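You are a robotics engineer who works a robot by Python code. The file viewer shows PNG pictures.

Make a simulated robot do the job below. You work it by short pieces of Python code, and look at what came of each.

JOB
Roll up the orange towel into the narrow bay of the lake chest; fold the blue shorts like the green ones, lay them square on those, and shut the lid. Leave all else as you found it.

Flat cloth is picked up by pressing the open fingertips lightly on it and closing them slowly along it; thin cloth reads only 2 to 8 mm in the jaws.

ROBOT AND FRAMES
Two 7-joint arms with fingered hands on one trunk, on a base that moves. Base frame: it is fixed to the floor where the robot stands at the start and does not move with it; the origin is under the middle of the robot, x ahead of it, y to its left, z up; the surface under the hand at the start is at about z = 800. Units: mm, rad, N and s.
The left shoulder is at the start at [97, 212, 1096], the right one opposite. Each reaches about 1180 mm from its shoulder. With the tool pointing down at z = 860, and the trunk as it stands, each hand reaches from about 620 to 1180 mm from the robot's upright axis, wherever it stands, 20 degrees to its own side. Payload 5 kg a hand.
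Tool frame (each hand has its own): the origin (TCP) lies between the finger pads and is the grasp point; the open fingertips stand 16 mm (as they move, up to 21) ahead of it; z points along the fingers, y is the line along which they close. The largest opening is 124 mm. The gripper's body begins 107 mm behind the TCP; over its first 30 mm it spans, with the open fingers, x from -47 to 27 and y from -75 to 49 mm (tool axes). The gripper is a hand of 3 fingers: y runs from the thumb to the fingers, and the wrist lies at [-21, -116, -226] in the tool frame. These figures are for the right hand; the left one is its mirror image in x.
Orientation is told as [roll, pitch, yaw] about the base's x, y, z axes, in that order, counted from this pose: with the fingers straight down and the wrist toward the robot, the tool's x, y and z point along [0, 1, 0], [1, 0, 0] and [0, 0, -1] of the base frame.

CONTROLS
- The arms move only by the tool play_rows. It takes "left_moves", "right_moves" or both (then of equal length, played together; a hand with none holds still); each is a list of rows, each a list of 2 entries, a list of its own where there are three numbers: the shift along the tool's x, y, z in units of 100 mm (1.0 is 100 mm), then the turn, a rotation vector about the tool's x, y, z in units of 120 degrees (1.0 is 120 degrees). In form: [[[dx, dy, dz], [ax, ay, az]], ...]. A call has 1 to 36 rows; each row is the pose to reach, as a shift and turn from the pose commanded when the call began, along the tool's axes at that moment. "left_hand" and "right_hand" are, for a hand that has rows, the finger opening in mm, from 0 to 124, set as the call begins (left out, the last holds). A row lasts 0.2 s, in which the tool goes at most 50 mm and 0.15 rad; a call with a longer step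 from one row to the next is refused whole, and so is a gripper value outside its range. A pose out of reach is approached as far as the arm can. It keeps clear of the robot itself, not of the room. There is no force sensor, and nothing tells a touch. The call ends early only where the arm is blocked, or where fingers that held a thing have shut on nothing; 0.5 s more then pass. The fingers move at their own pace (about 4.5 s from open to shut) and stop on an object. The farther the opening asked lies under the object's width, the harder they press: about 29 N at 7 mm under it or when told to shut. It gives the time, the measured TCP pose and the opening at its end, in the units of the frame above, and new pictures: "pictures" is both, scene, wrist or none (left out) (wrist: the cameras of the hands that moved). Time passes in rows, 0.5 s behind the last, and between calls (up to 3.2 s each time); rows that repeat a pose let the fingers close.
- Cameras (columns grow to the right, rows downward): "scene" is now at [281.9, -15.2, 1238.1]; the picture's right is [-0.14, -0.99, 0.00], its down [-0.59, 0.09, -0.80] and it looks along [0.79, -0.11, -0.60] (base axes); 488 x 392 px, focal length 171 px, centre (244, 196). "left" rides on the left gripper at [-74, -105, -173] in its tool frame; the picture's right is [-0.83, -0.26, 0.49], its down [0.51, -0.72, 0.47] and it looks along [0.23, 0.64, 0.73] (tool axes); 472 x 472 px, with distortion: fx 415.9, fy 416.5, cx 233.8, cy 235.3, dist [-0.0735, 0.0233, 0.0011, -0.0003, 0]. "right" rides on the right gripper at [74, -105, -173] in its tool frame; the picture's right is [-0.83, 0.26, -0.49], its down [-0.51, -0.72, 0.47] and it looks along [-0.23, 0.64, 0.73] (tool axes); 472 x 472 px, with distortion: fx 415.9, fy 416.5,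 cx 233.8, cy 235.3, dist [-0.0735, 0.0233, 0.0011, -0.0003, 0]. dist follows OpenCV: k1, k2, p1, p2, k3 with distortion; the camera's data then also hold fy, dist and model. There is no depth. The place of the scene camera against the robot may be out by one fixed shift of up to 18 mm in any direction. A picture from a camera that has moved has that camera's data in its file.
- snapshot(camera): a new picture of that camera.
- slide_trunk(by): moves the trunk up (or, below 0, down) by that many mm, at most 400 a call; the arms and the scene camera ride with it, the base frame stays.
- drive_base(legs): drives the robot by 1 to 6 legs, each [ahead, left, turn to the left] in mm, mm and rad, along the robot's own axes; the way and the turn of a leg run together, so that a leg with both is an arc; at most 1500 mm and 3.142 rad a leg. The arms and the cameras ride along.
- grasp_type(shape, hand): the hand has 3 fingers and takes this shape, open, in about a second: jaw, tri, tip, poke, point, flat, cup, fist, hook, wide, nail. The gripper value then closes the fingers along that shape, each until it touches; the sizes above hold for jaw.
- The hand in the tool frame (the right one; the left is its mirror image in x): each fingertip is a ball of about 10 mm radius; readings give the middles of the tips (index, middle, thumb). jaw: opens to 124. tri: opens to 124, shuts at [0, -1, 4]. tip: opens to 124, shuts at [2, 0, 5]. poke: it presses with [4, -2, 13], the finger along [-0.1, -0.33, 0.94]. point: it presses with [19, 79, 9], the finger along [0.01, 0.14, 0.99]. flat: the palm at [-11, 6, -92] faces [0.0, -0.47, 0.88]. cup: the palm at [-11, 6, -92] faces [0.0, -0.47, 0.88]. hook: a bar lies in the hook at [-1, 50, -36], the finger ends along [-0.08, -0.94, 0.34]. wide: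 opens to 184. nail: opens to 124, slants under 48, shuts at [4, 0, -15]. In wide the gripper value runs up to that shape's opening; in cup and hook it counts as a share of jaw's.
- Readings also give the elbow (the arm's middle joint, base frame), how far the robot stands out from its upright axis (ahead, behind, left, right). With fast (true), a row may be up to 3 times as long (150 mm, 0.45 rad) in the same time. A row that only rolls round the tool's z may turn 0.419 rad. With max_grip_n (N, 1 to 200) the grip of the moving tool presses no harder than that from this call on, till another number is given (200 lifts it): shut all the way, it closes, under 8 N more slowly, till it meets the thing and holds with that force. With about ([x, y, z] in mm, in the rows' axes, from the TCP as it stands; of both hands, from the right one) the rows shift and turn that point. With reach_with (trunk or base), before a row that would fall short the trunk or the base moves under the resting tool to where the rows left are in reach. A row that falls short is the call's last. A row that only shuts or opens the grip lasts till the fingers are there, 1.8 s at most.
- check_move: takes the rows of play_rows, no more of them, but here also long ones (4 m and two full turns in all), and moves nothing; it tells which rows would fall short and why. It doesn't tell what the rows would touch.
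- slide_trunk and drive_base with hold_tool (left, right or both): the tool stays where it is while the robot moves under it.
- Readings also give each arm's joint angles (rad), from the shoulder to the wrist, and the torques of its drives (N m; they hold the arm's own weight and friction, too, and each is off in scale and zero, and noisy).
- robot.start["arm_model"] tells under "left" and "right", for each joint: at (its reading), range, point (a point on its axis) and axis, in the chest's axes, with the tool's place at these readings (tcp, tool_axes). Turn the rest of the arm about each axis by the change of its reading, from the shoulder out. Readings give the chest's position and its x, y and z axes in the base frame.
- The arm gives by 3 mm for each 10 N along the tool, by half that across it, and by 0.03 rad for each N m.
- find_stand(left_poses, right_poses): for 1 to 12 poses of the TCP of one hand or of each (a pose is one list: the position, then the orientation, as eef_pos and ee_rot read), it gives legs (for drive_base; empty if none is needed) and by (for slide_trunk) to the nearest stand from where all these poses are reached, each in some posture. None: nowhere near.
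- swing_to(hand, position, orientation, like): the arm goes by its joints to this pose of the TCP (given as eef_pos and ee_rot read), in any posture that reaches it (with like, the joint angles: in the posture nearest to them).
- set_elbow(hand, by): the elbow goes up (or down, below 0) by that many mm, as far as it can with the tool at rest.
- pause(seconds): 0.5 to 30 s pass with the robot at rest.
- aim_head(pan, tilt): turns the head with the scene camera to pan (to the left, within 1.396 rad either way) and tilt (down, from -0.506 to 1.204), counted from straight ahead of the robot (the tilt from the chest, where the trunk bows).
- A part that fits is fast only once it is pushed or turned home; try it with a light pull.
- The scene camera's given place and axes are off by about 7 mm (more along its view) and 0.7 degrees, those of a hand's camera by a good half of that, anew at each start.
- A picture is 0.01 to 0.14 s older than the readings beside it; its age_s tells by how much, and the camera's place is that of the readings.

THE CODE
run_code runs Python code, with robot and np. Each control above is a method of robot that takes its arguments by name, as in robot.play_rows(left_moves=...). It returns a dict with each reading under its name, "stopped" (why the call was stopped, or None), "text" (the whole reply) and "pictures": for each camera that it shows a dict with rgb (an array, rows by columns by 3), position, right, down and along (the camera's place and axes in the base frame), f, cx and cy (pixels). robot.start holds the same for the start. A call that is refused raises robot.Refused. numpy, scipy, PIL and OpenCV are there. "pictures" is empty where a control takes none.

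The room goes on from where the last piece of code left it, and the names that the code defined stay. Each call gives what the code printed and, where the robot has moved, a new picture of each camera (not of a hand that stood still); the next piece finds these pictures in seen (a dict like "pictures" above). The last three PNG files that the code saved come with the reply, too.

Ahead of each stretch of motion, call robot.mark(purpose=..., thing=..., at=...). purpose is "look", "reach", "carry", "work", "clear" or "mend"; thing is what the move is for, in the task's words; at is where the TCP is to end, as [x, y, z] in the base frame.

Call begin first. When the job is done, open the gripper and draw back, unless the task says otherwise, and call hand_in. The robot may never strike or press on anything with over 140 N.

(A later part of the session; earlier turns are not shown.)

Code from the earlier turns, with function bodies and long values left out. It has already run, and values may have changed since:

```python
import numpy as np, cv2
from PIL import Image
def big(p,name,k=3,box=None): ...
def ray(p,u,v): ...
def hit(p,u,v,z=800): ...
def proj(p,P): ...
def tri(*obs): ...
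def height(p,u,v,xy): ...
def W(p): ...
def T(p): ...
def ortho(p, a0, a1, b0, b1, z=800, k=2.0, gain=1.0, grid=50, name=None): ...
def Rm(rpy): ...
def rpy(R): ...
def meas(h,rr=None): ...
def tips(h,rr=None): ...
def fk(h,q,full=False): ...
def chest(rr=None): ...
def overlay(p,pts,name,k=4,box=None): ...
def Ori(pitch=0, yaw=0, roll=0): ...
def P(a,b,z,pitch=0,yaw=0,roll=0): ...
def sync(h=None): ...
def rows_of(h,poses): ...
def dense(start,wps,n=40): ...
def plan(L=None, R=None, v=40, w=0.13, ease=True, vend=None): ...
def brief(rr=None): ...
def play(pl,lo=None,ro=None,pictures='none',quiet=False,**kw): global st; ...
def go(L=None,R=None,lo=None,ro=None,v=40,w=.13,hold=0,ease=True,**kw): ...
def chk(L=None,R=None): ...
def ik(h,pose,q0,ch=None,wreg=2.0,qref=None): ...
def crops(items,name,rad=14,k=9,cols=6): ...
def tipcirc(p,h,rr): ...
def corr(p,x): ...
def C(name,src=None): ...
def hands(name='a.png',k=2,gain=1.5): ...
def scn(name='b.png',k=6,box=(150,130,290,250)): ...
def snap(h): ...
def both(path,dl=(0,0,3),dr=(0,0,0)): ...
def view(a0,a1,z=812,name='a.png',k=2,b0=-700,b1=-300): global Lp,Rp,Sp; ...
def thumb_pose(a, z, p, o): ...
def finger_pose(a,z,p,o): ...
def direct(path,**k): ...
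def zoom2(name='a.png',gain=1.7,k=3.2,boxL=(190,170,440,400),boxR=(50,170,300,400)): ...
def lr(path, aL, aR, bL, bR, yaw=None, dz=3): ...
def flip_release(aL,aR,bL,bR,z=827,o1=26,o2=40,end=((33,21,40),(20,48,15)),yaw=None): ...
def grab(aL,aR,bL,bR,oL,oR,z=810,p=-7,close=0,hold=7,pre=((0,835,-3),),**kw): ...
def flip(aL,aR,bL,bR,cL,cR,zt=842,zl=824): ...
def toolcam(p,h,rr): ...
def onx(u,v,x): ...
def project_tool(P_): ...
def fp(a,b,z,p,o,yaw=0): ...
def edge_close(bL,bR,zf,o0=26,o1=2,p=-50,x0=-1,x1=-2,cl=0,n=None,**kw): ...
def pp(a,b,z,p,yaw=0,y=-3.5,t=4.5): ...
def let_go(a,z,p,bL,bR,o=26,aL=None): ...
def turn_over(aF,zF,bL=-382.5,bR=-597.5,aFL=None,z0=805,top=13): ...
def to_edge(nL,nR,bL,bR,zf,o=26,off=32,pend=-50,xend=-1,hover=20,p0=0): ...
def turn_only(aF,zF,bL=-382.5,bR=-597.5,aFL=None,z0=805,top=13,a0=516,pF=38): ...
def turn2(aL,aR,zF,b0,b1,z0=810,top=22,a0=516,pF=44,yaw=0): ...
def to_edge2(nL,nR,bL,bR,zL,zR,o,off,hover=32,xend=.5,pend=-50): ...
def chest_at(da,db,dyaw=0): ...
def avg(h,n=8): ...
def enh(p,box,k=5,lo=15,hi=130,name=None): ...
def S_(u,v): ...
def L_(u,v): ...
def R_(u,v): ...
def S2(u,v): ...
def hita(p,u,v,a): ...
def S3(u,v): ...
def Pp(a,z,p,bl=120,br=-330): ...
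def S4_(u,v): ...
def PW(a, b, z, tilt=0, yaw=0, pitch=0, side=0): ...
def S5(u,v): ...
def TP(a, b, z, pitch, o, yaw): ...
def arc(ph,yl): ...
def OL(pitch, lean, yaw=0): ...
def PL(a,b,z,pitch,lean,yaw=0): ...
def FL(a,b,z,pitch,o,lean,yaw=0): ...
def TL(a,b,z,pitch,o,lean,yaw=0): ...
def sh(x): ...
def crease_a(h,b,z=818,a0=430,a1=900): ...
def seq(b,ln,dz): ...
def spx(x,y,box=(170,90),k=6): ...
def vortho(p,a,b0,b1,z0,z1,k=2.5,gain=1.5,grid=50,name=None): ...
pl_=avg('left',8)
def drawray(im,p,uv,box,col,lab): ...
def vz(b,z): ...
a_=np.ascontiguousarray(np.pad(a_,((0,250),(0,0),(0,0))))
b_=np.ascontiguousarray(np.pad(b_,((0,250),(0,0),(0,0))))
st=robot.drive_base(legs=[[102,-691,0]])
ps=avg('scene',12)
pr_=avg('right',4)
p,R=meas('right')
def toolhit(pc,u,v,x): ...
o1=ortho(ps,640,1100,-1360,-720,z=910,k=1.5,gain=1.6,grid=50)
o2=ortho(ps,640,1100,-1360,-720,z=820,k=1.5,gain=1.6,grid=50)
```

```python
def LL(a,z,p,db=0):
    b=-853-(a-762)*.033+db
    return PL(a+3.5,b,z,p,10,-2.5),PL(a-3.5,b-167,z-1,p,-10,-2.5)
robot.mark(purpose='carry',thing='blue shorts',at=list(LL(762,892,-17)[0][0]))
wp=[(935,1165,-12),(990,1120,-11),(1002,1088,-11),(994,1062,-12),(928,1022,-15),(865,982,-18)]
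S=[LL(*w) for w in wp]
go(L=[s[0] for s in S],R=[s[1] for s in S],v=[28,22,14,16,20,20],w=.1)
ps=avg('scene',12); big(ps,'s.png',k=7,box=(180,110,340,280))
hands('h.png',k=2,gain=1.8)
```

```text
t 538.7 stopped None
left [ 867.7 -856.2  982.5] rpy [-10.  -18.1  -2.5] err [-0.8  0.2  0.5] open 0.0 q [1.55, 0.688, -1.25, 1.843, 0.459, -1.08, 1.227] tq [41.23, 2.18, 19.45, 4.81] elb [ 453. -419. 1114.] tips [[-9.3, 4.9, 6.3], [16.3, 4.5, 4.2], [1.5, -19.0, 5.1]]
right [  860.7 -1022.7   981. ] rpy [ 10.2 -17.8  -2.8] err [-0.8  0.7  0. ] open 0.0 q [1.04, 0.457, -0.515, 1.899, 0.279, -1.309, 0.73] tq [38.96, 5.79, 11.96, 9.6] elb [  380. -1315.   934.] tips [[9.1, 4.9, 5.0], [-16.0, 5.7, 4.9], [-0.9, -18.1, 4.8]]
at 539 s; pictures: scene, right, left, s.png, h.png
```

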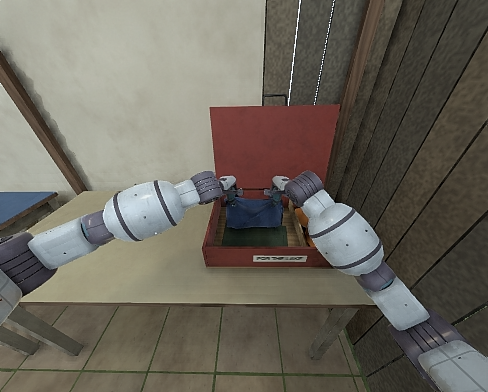

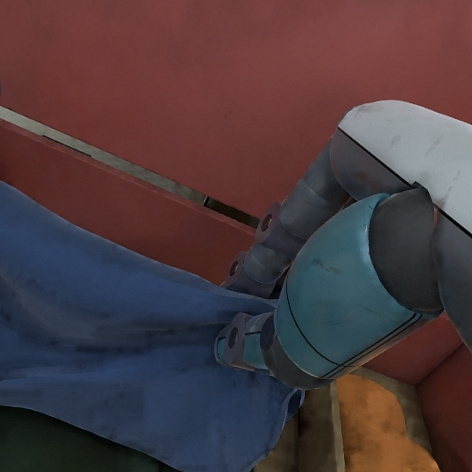

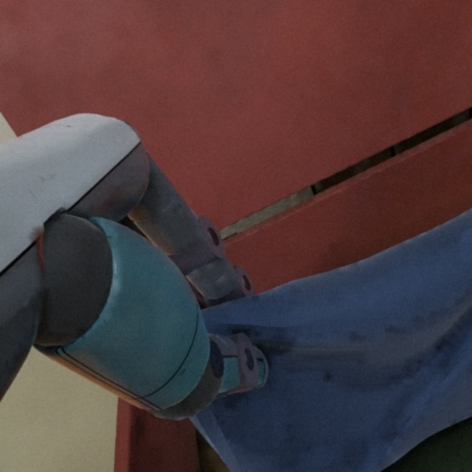

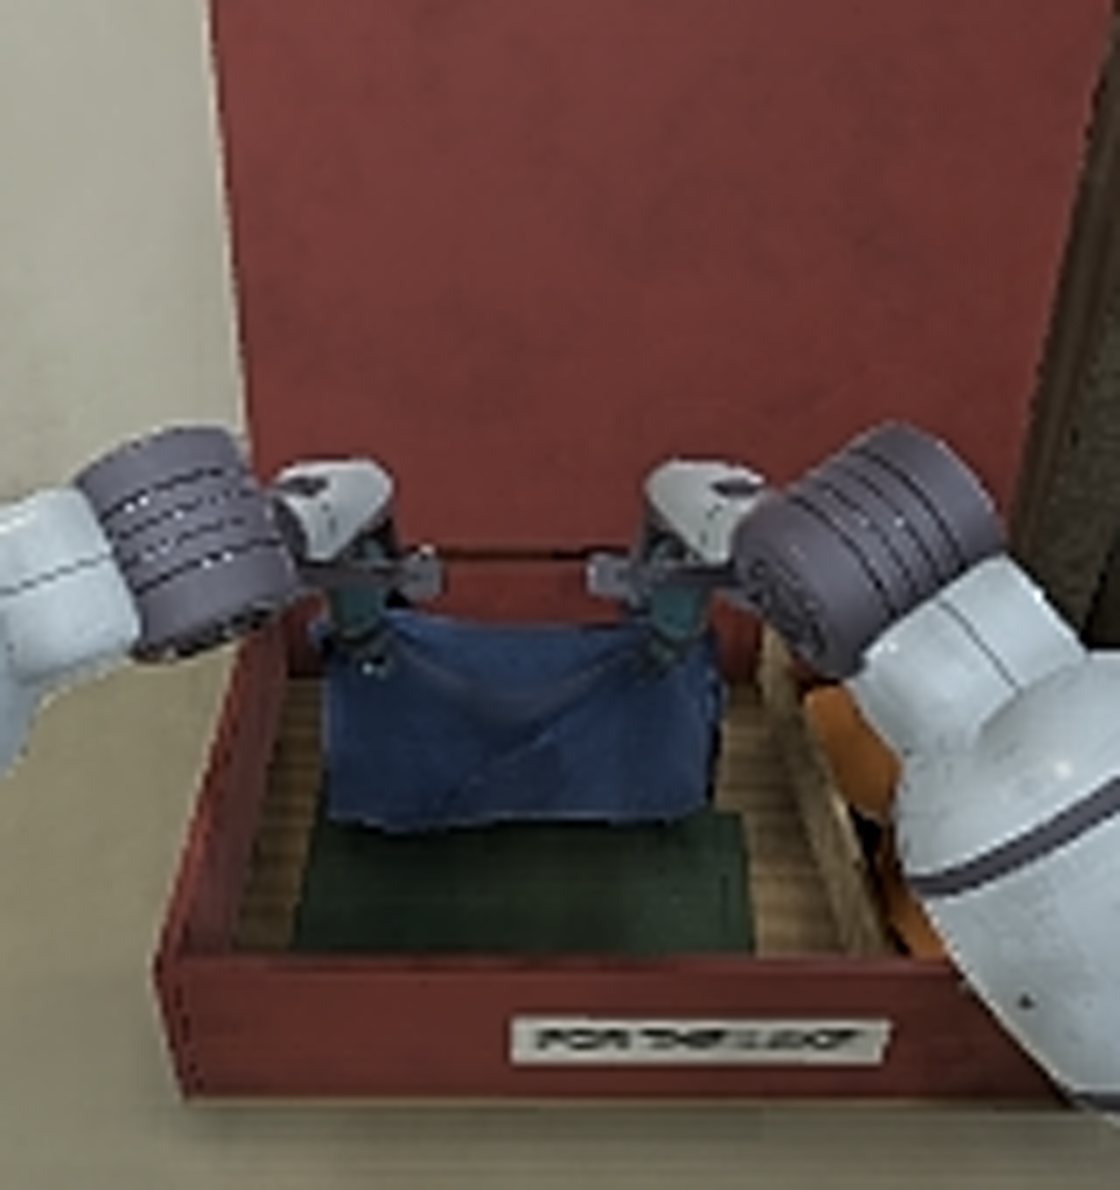

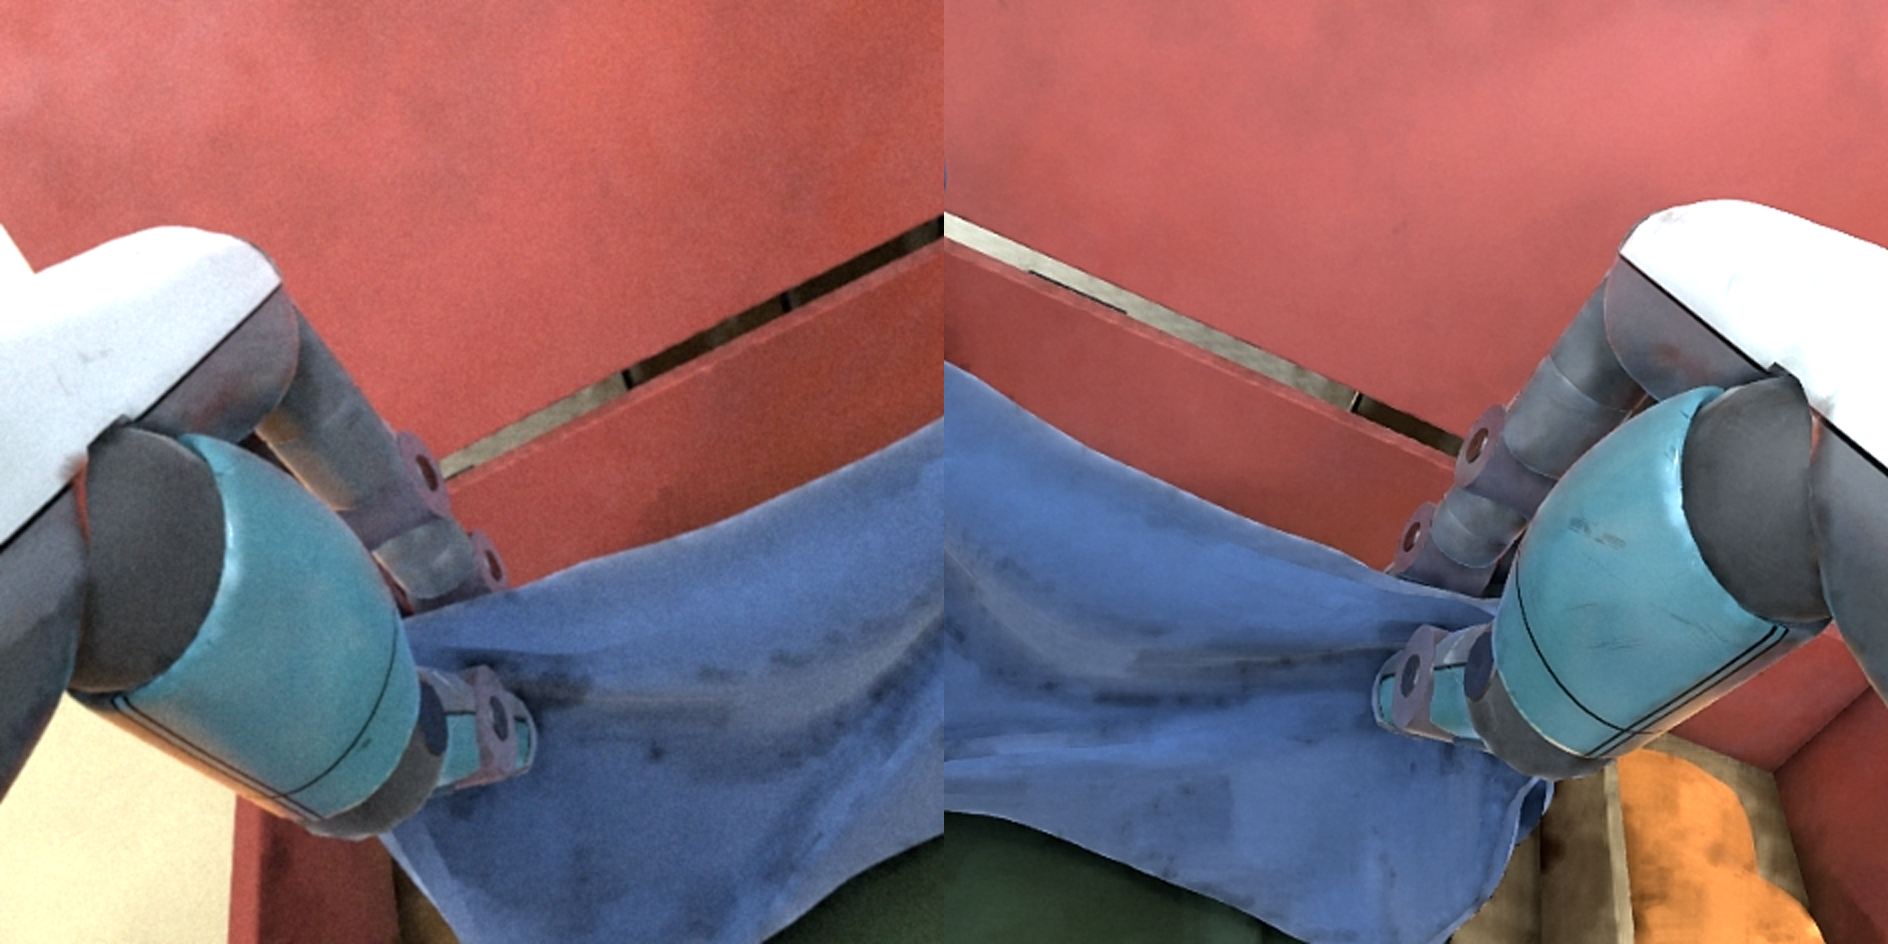

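```python
wp=[(805,932,-19),(775,904,-18),(762,893,-17)]
S=[LL(*w) for w in wp]
go(L=[s[0] for s in S],R=[s[1] for s in S],v=[18,14,10],w=.1)
ps=avg('scene',12); big(ps,'s.png',k=7,box=(180,150,340,290))
ortho(ps,640,1080,-1200,-720,z=835,k=2.2,gain=1.8,name='o.png')
hands('h.png',k=2,gain=1.8)
```

```text
t 541.9 stopped None
left [ 764.6 -852.6  893.9] rpy [-10.1 -17.   -2.3] err [-0.9  0.4  0.9] open 0.0 q [1.375, 0.773, -1.297, 2.04, 0.257, -1.119, 1.375] tq [34.16, 5.81, 17.77, 6.84] elb [ 399. -387. 1068.] tips [[-9.3, 4.9, 6.3], [16.3, 4.5, 4.2], [1.5, -19.0, 5.1]]
right [  758.  -1018.9   892.4] rpy [ 10.1 -17.   -2.6] err [-0.5  1.1  0.4] open 0.0 q [0.784, 0.522, -0.531, 2.089, 0.154, -1.262, 0.822] tq [29.88, 7.97, 11.29, 10.91] elb [  281. -1343.   888.] tips [[9.1, 4.9, 5.0], [-16.0, 5.7, 4.9], [-0.9, -18.1, 4.8]]
at 542 s; pictures: scene, right, left, s.png, o.png, h.png
```

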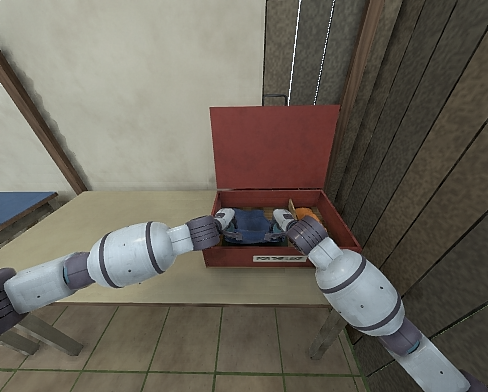

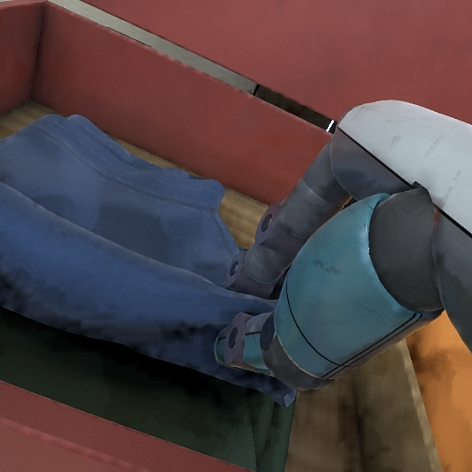

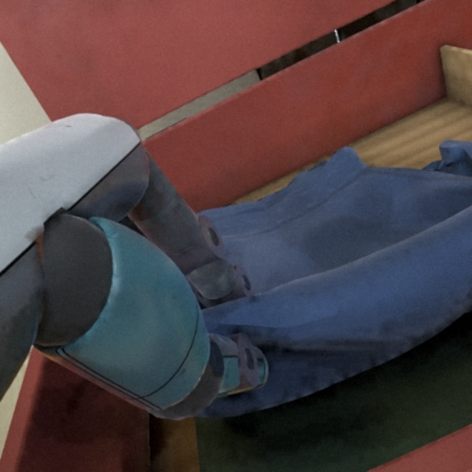

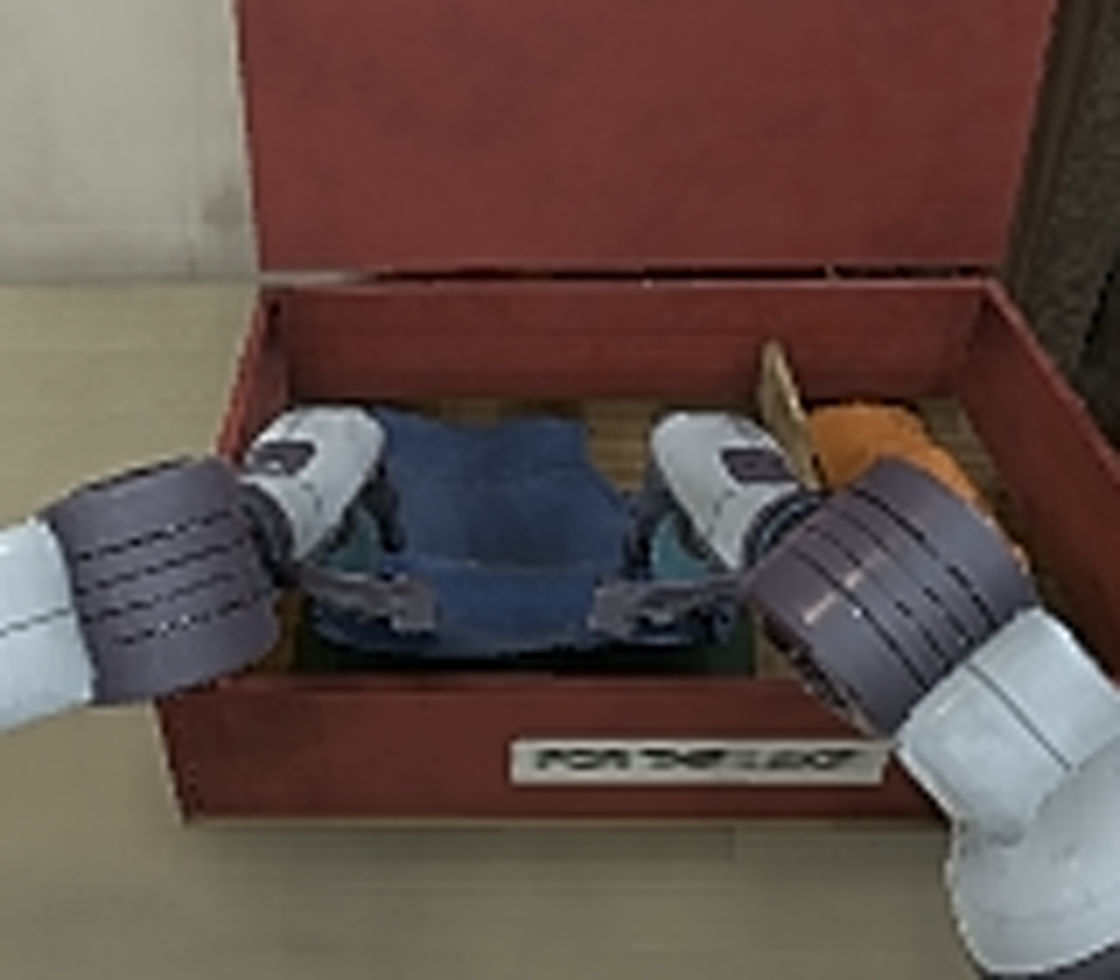

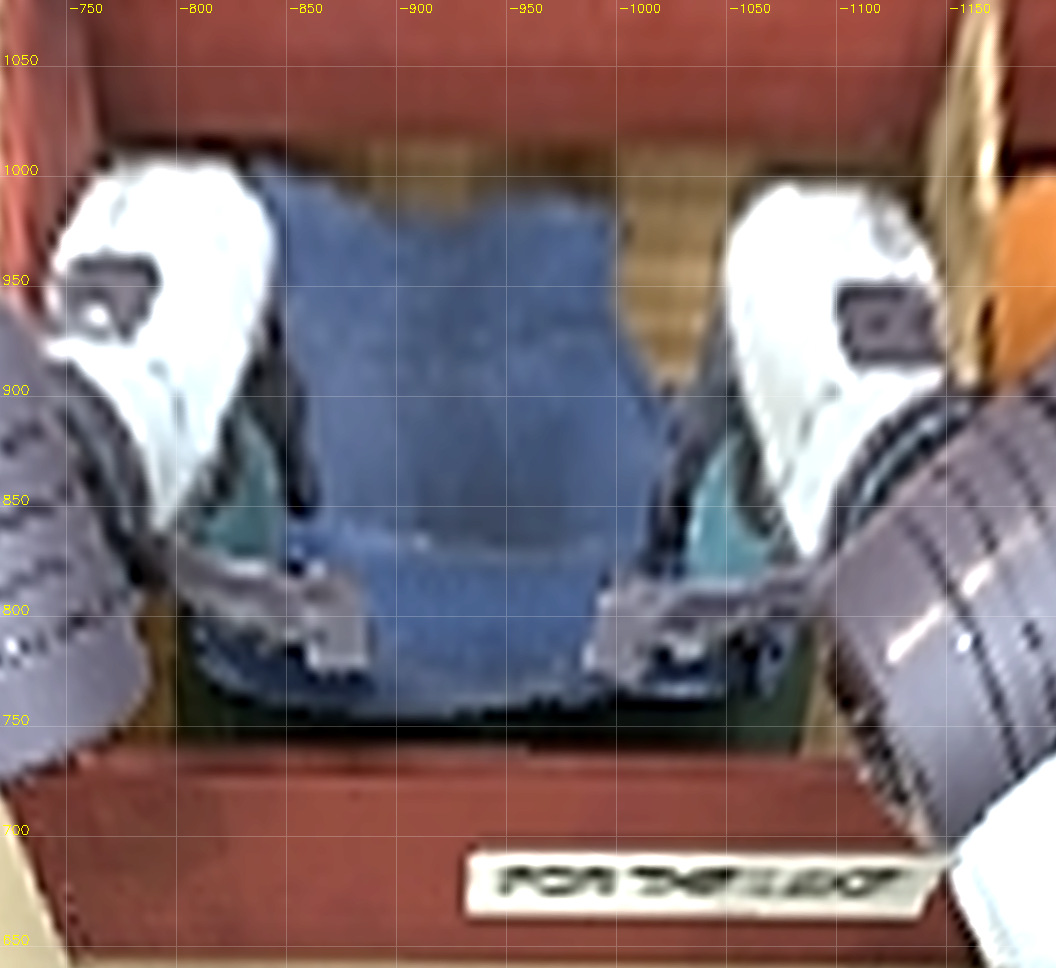

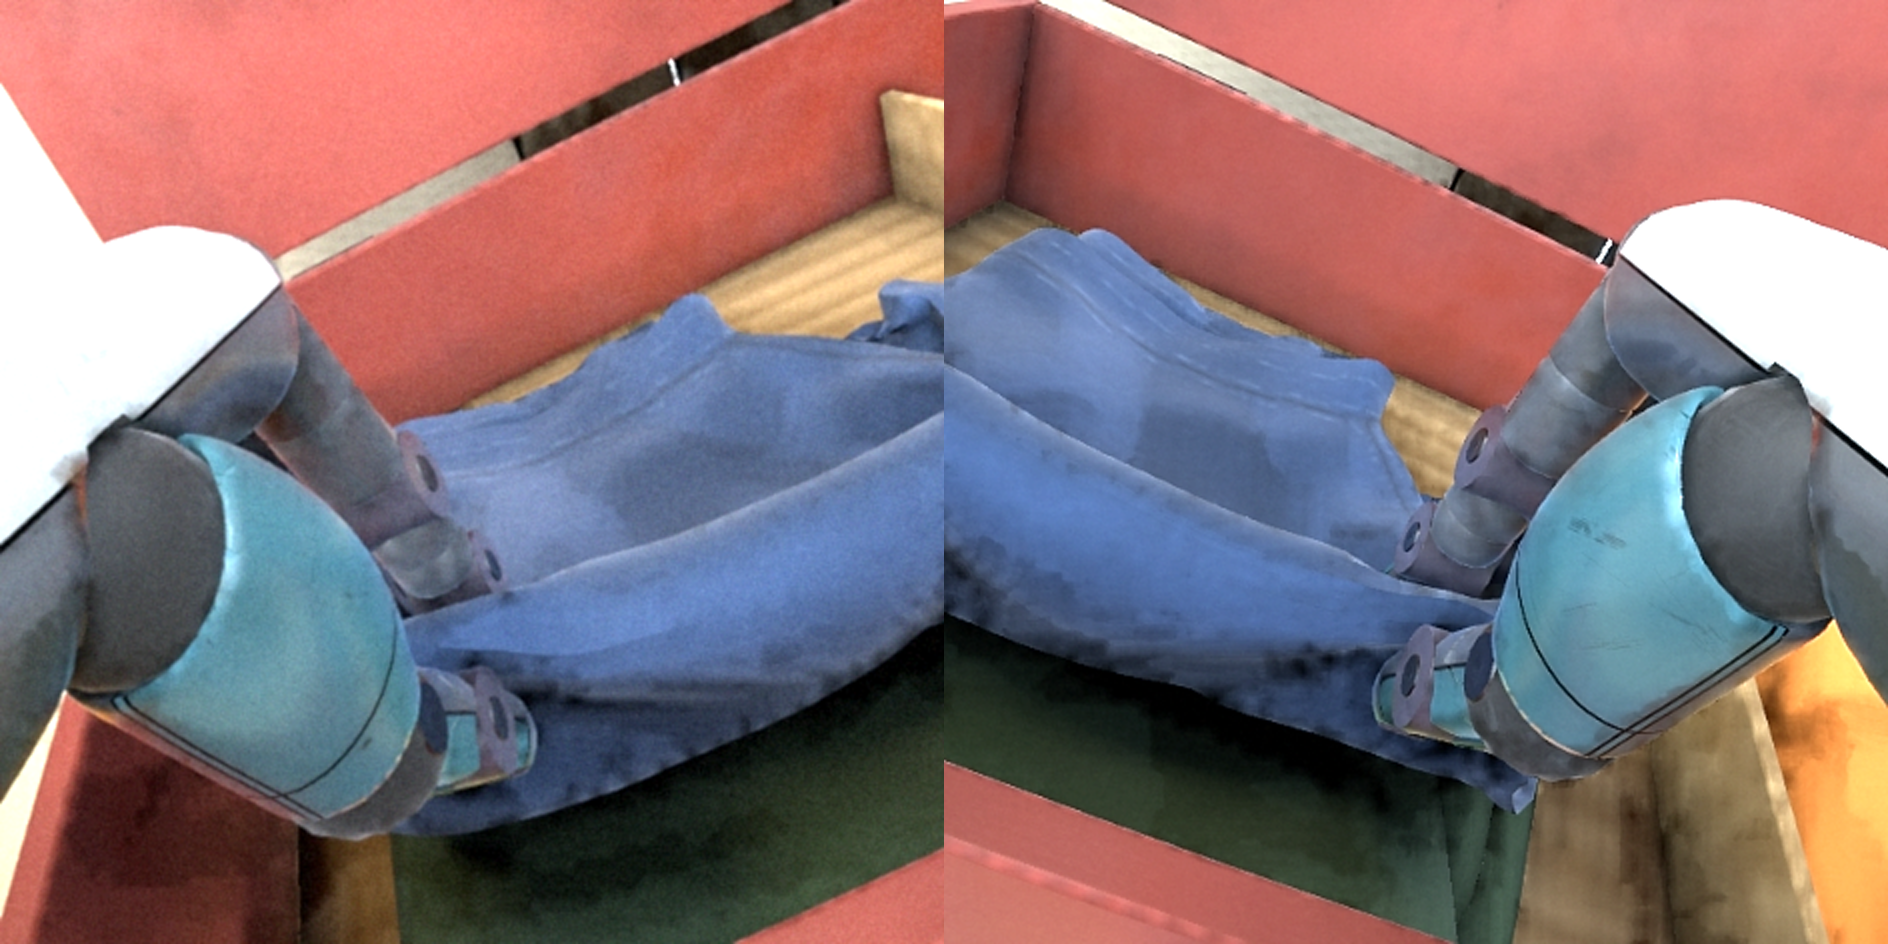

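```python
pl_=avg('left',8); pr_=avg('right',8)
ims=[]
for z in (830,845):
    ims.append(np.hstack([ortho(p,660,1060,-1130,-760,z=z,k=2.2,gain=1.9) for p in (pl_,pr_)]))
Image.fromarray(np.vstack(ims)).save('o.png')
```

```text
at 542 s; pictures: o.png
```

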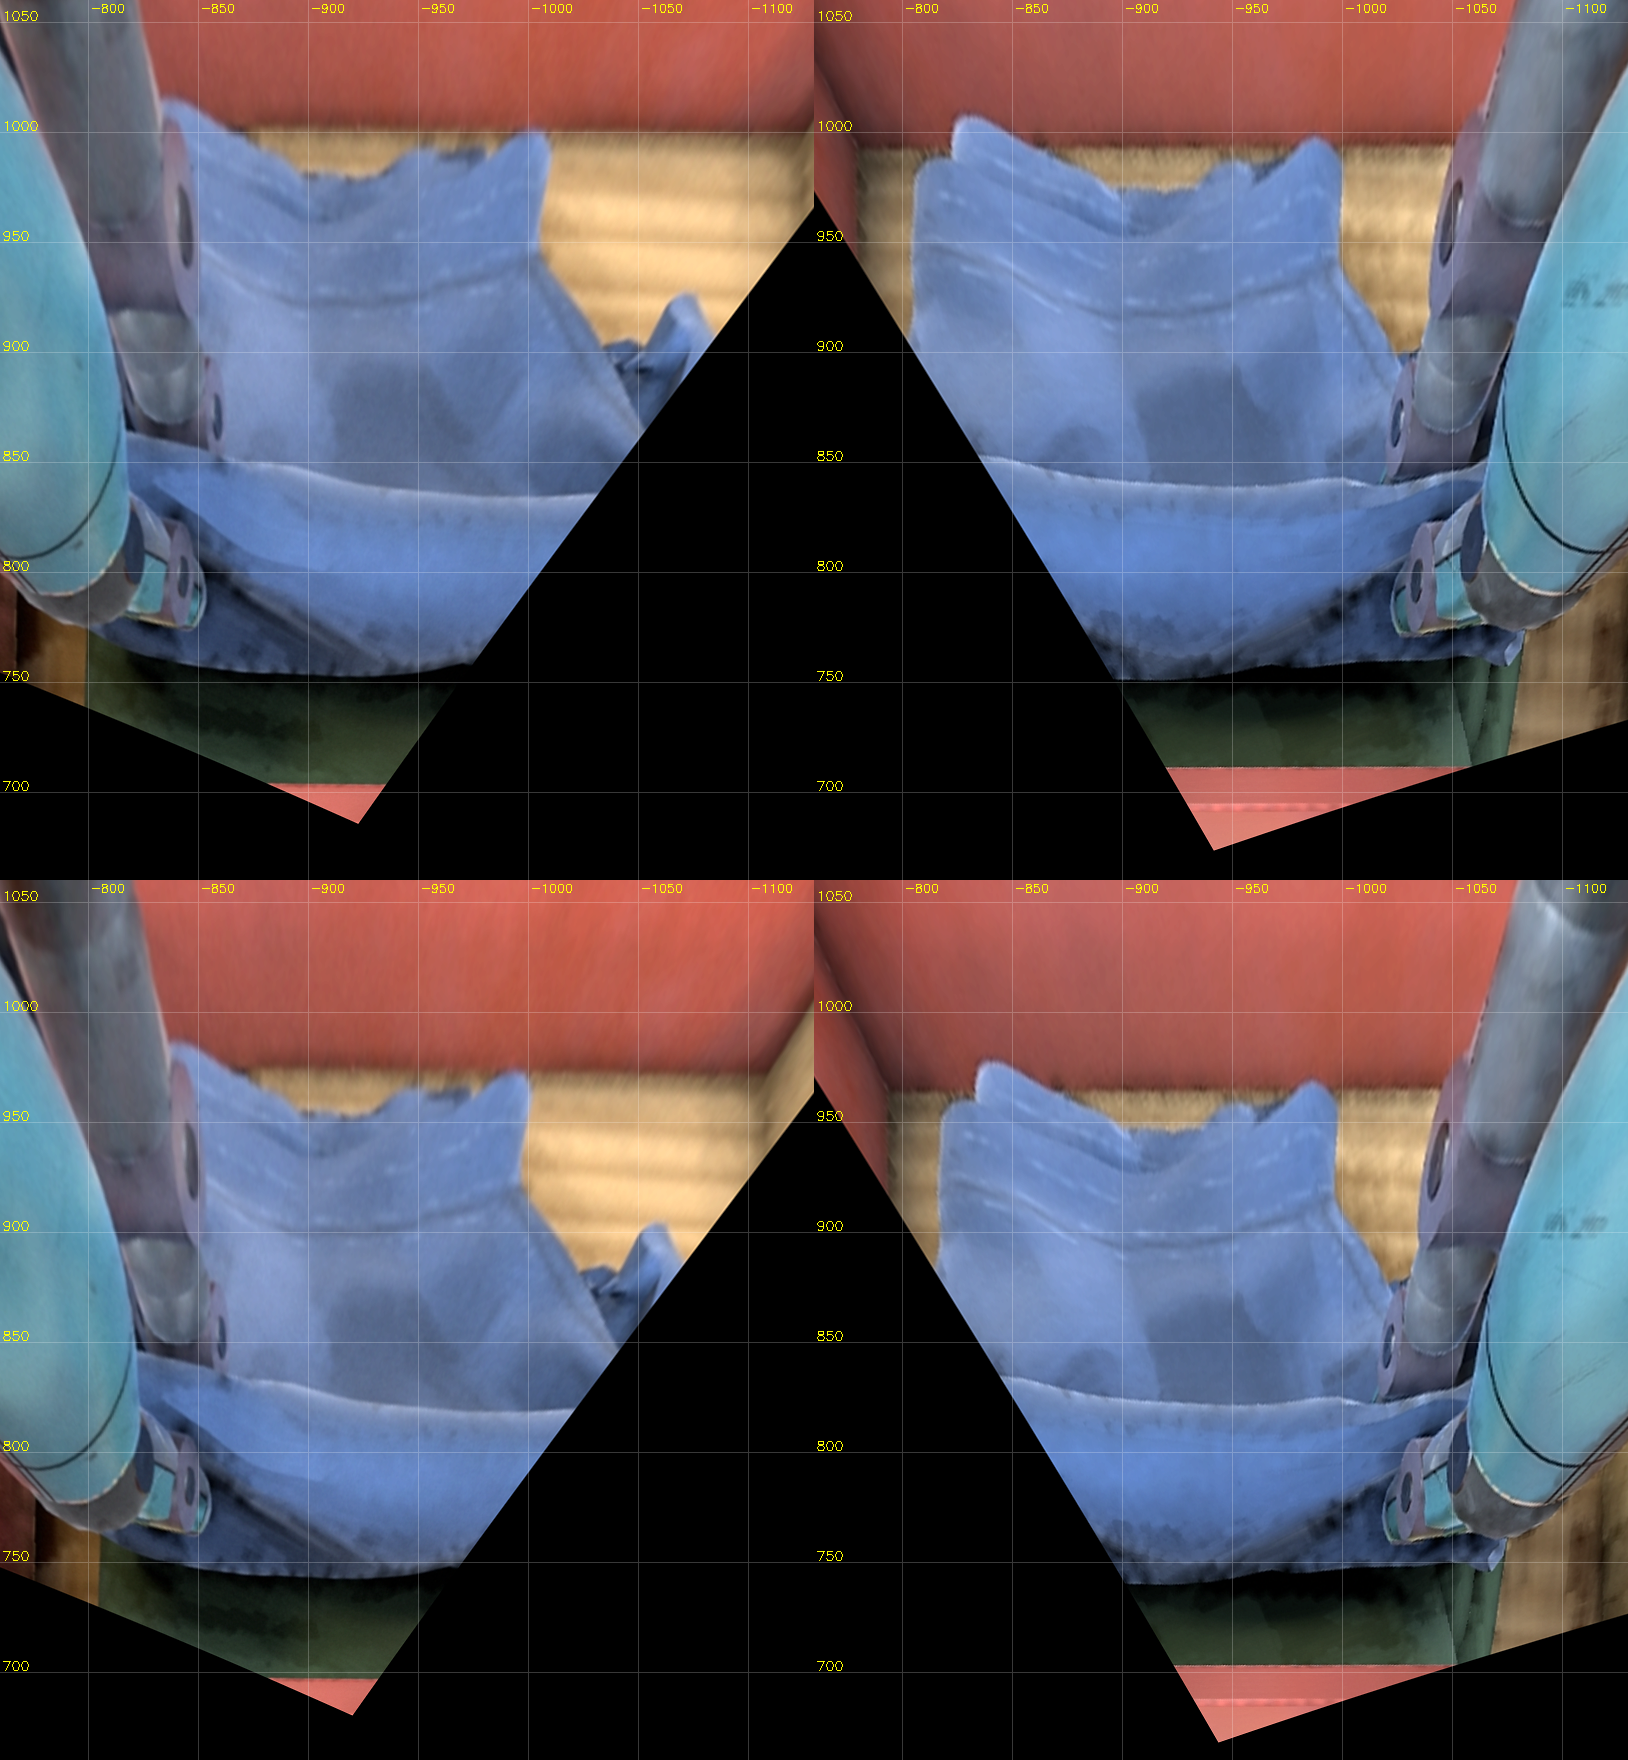

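```python
wp=[(760,910,-30),(760,926,-45)]
S=[LL(*w) for w in wp]
go(L=[s[0] for s in S],R=[s[1] for s in S],v=10,w=.08)
ps=avg('scene',12); pl_=avg('left',6); pr_=avg('right',6)
ortho(ps,640,1080,-1200,-720,z=833,k=2.2,gain=1.8,name='o.png')
hands('h.png',k=2,gain=1.6)
Image.fromarray(np.hstack([ortho(p,660,1060,-1130,-760,z=832,k=2.2,gain=1.9) for p in (pl_,pr_)])).save('o2.png')
```

```text
t 544.0 stopped None
left [ 762.5 -852.4  926.8] rpy [ -9.9 -45.   -2.6] err [-1.   0.6  0.8] open 0.0 q [1.185, 0.798, -1.285, 2.107, -0.476, -1.04, 1.618] tq [30.19, 7.74, 16.41, 9.18] elb [ 349. -378. 1021.] tips [[-9.6, 5.9, 5.2], [16.0, 5.9, 5.8], [0.8, -17.5, 4.3]]
right [  755.7 -1019.1   925.6] rpy [ 10.2 -44.8  -2.6] err [-0.8  0.9  0.6] open 0.0 q [0.565, 0.501, -0.496, 2.149, -0.377, -0.822, 0.97] tq [22.57, 8.08, 9.9, 12.38] elb [  194. -1335.   854.] tips [[9.5, 5.5, 6.2], [-16.0, 5.7, 4.9], [-1.4, -17.8, 3.6]]
at 544 s; pictures: scene, right, left, o.png, h.png, o2.png
```

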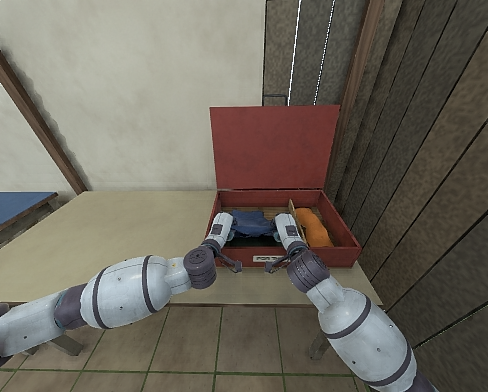

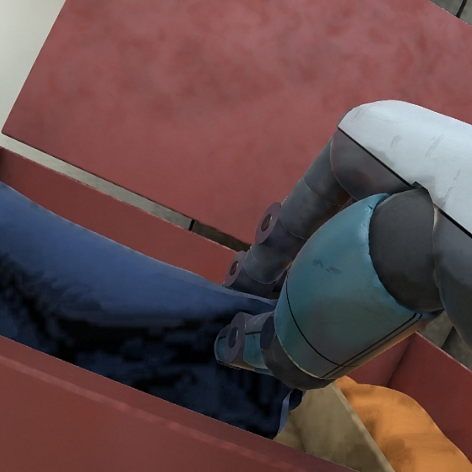

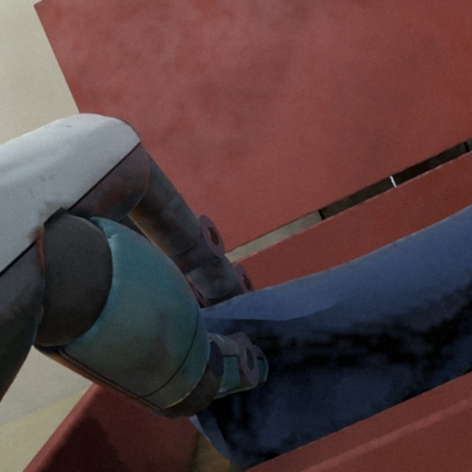

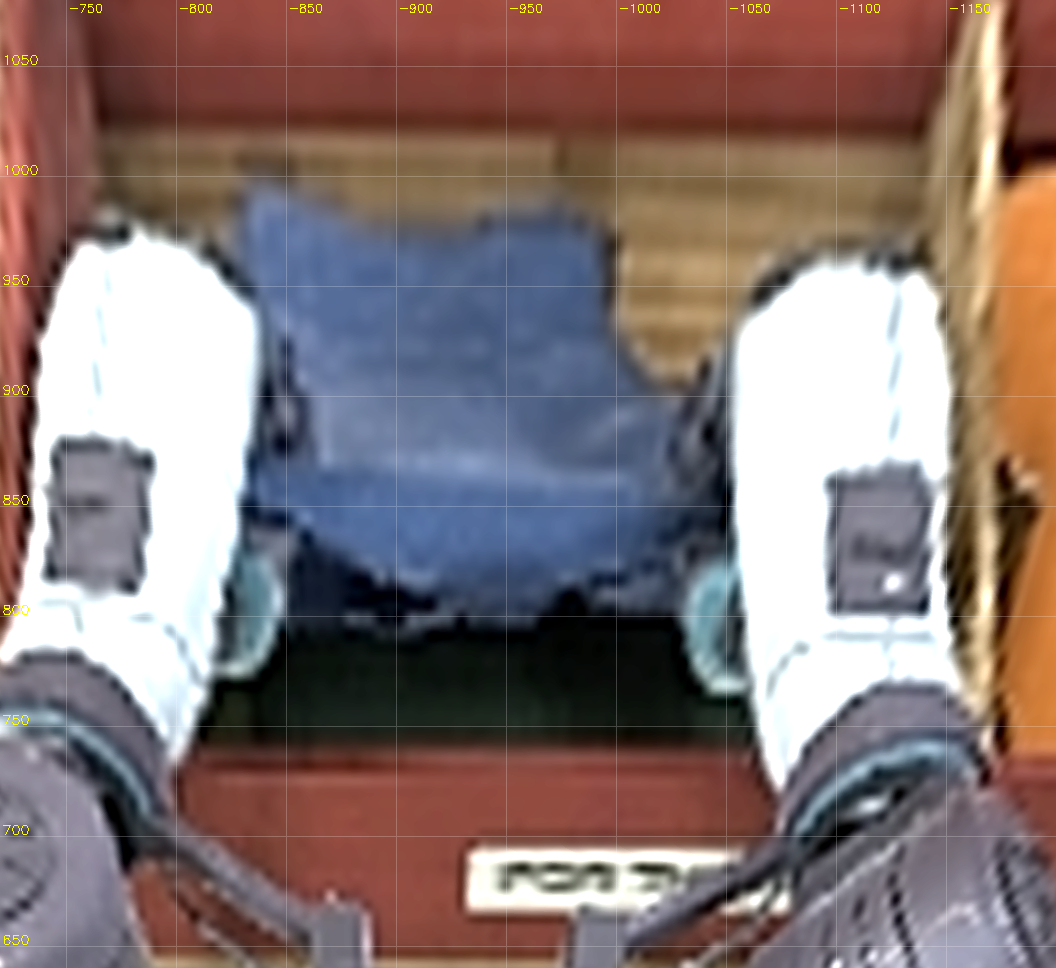

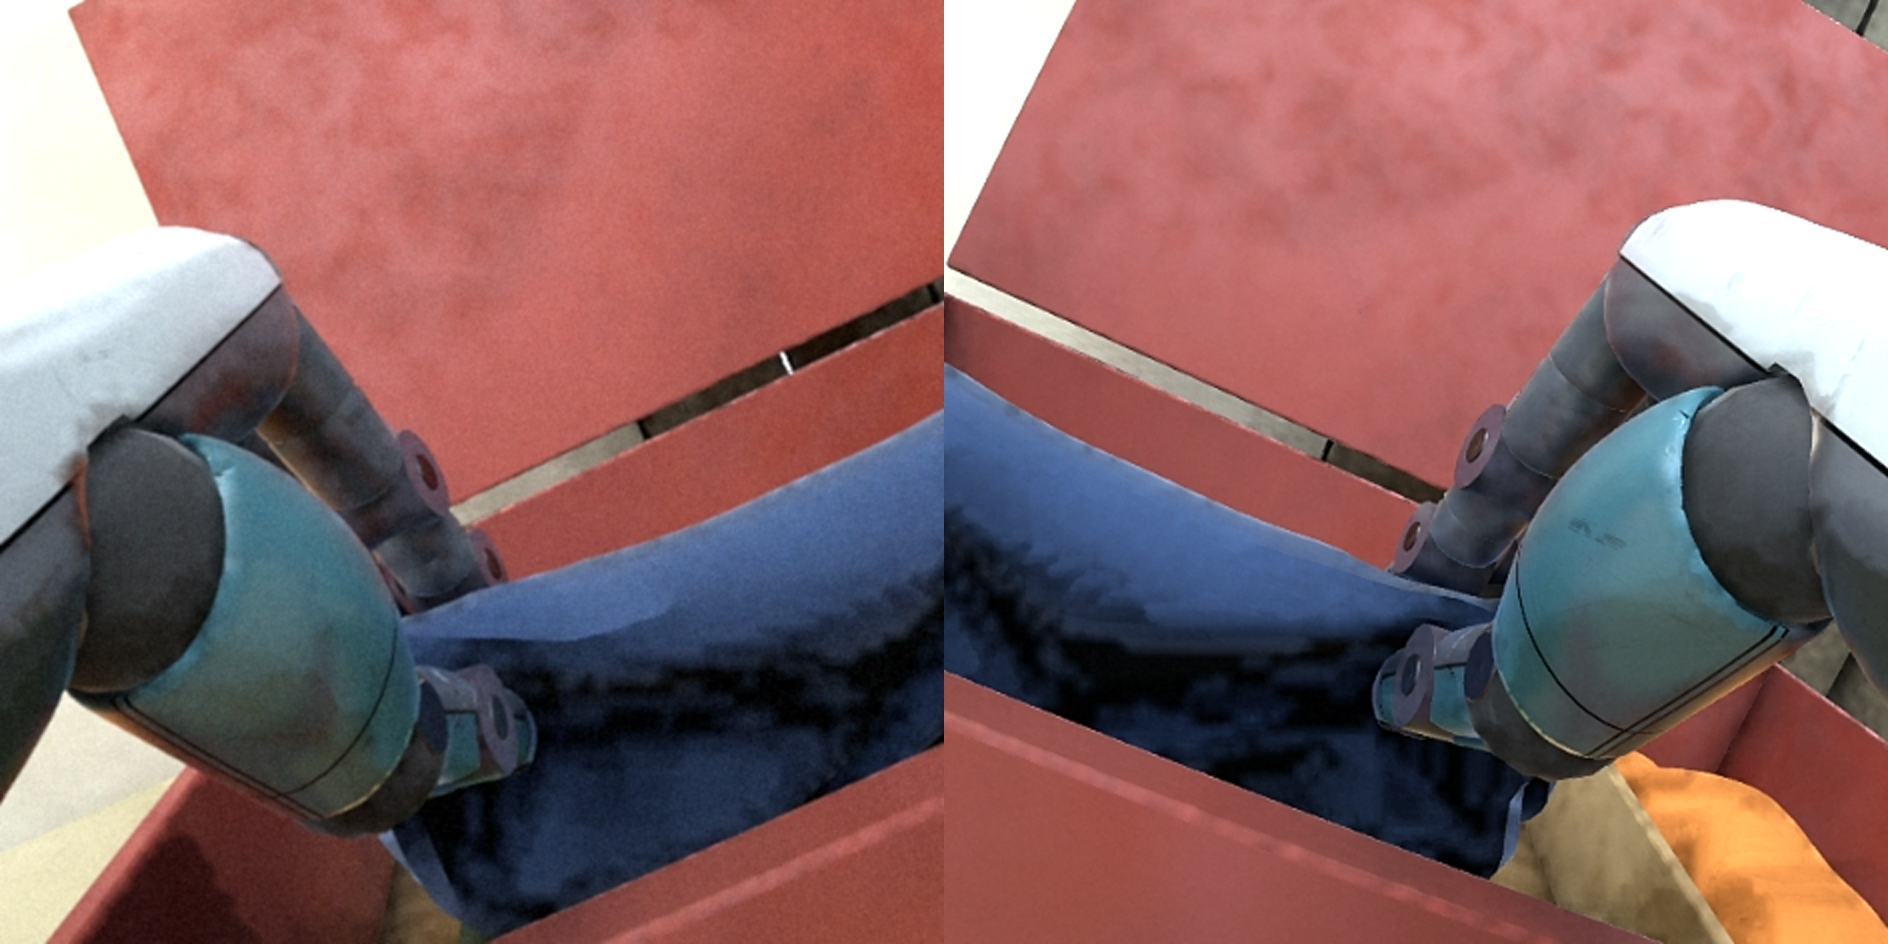

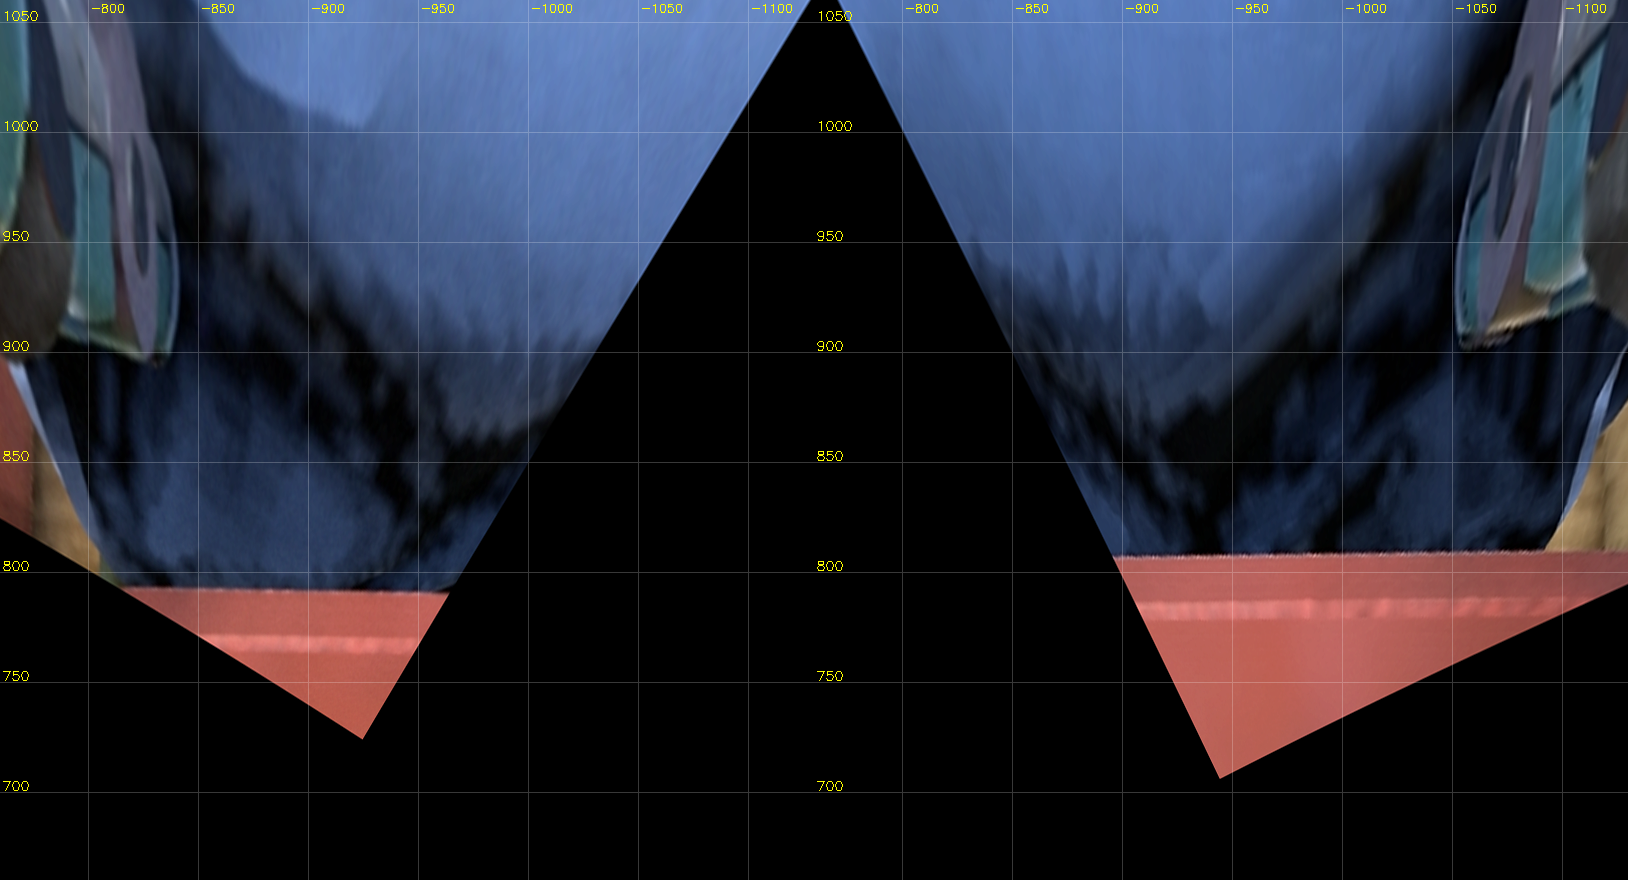

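```python
robot.mark(purpose='clear',thing='blue shorts',at=list(LL(730,1010,-25)[0][0]))
wp=[(760,928,-45),(759,931,-45),(756,935,-45),(751,941,-45),(744,949,-44),(736,960,-42),(730,974,-38),(727,990,-33),(726,1004,-28),(726,1014,-24),(726,1018,-22)]
S=[LL(*w) for w in wp]
try: play(dict(left=[s[0] for s in S],right=[s[1] for s in S]),lo=30,ro=30)
except RuntimeError as e: print(e)
ps=avg('scene',12); pl_=avg('left',6); pr_=avg('right',6)
ortho(ps,640,1080,-1200,-720,z=835,k=2.2,gain=1.8,name='o.png')
hands('h.png',k=2,gain=1.6)
Image.fromarray(np.hstack([ortho(p,660,1060,-1130,-760,z=835,k=2.2,gain=1.9) for p in (pl_,pr_)])).save('o2.png')
```

```text
t 547.5 stopped None
left [ 730.1 -850.9 1018.2] rpy [-10.  -22.3  -2.5] err [0.6 1.  0.2] open 32.1 q [1.456, 0.822, -1.203, 2.246, 0.318, -1.286, 1.353] tq [32.98, 4.24, 17.04, 5.03] elb [ 401. -368. 1104.] tips [[-8.7, 24.0, 5.1], [15.2, 25.1, 4.9], [0.2, -25.8, 3.6]]
right [  722.9 -1018.1  1016.4] rpy [  9.9 -22.1  -2.6] err [ 0.4  0.7 -0.6] open 31.6 q [0.866, 0.517, -0.471, 2.295, 0.182, -1.475, 0.799] tq [28.67, 7.41, 10.11, 8.52] elb [  312. -1342.   903.] tips [[9.2, 24.4, 3.5], [-16.2, 24.3, 4.7], [0.6, -26.6, 2.9]]
at 547 s; pictures: scene, right, left, o.png, h.png, o2.png
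```

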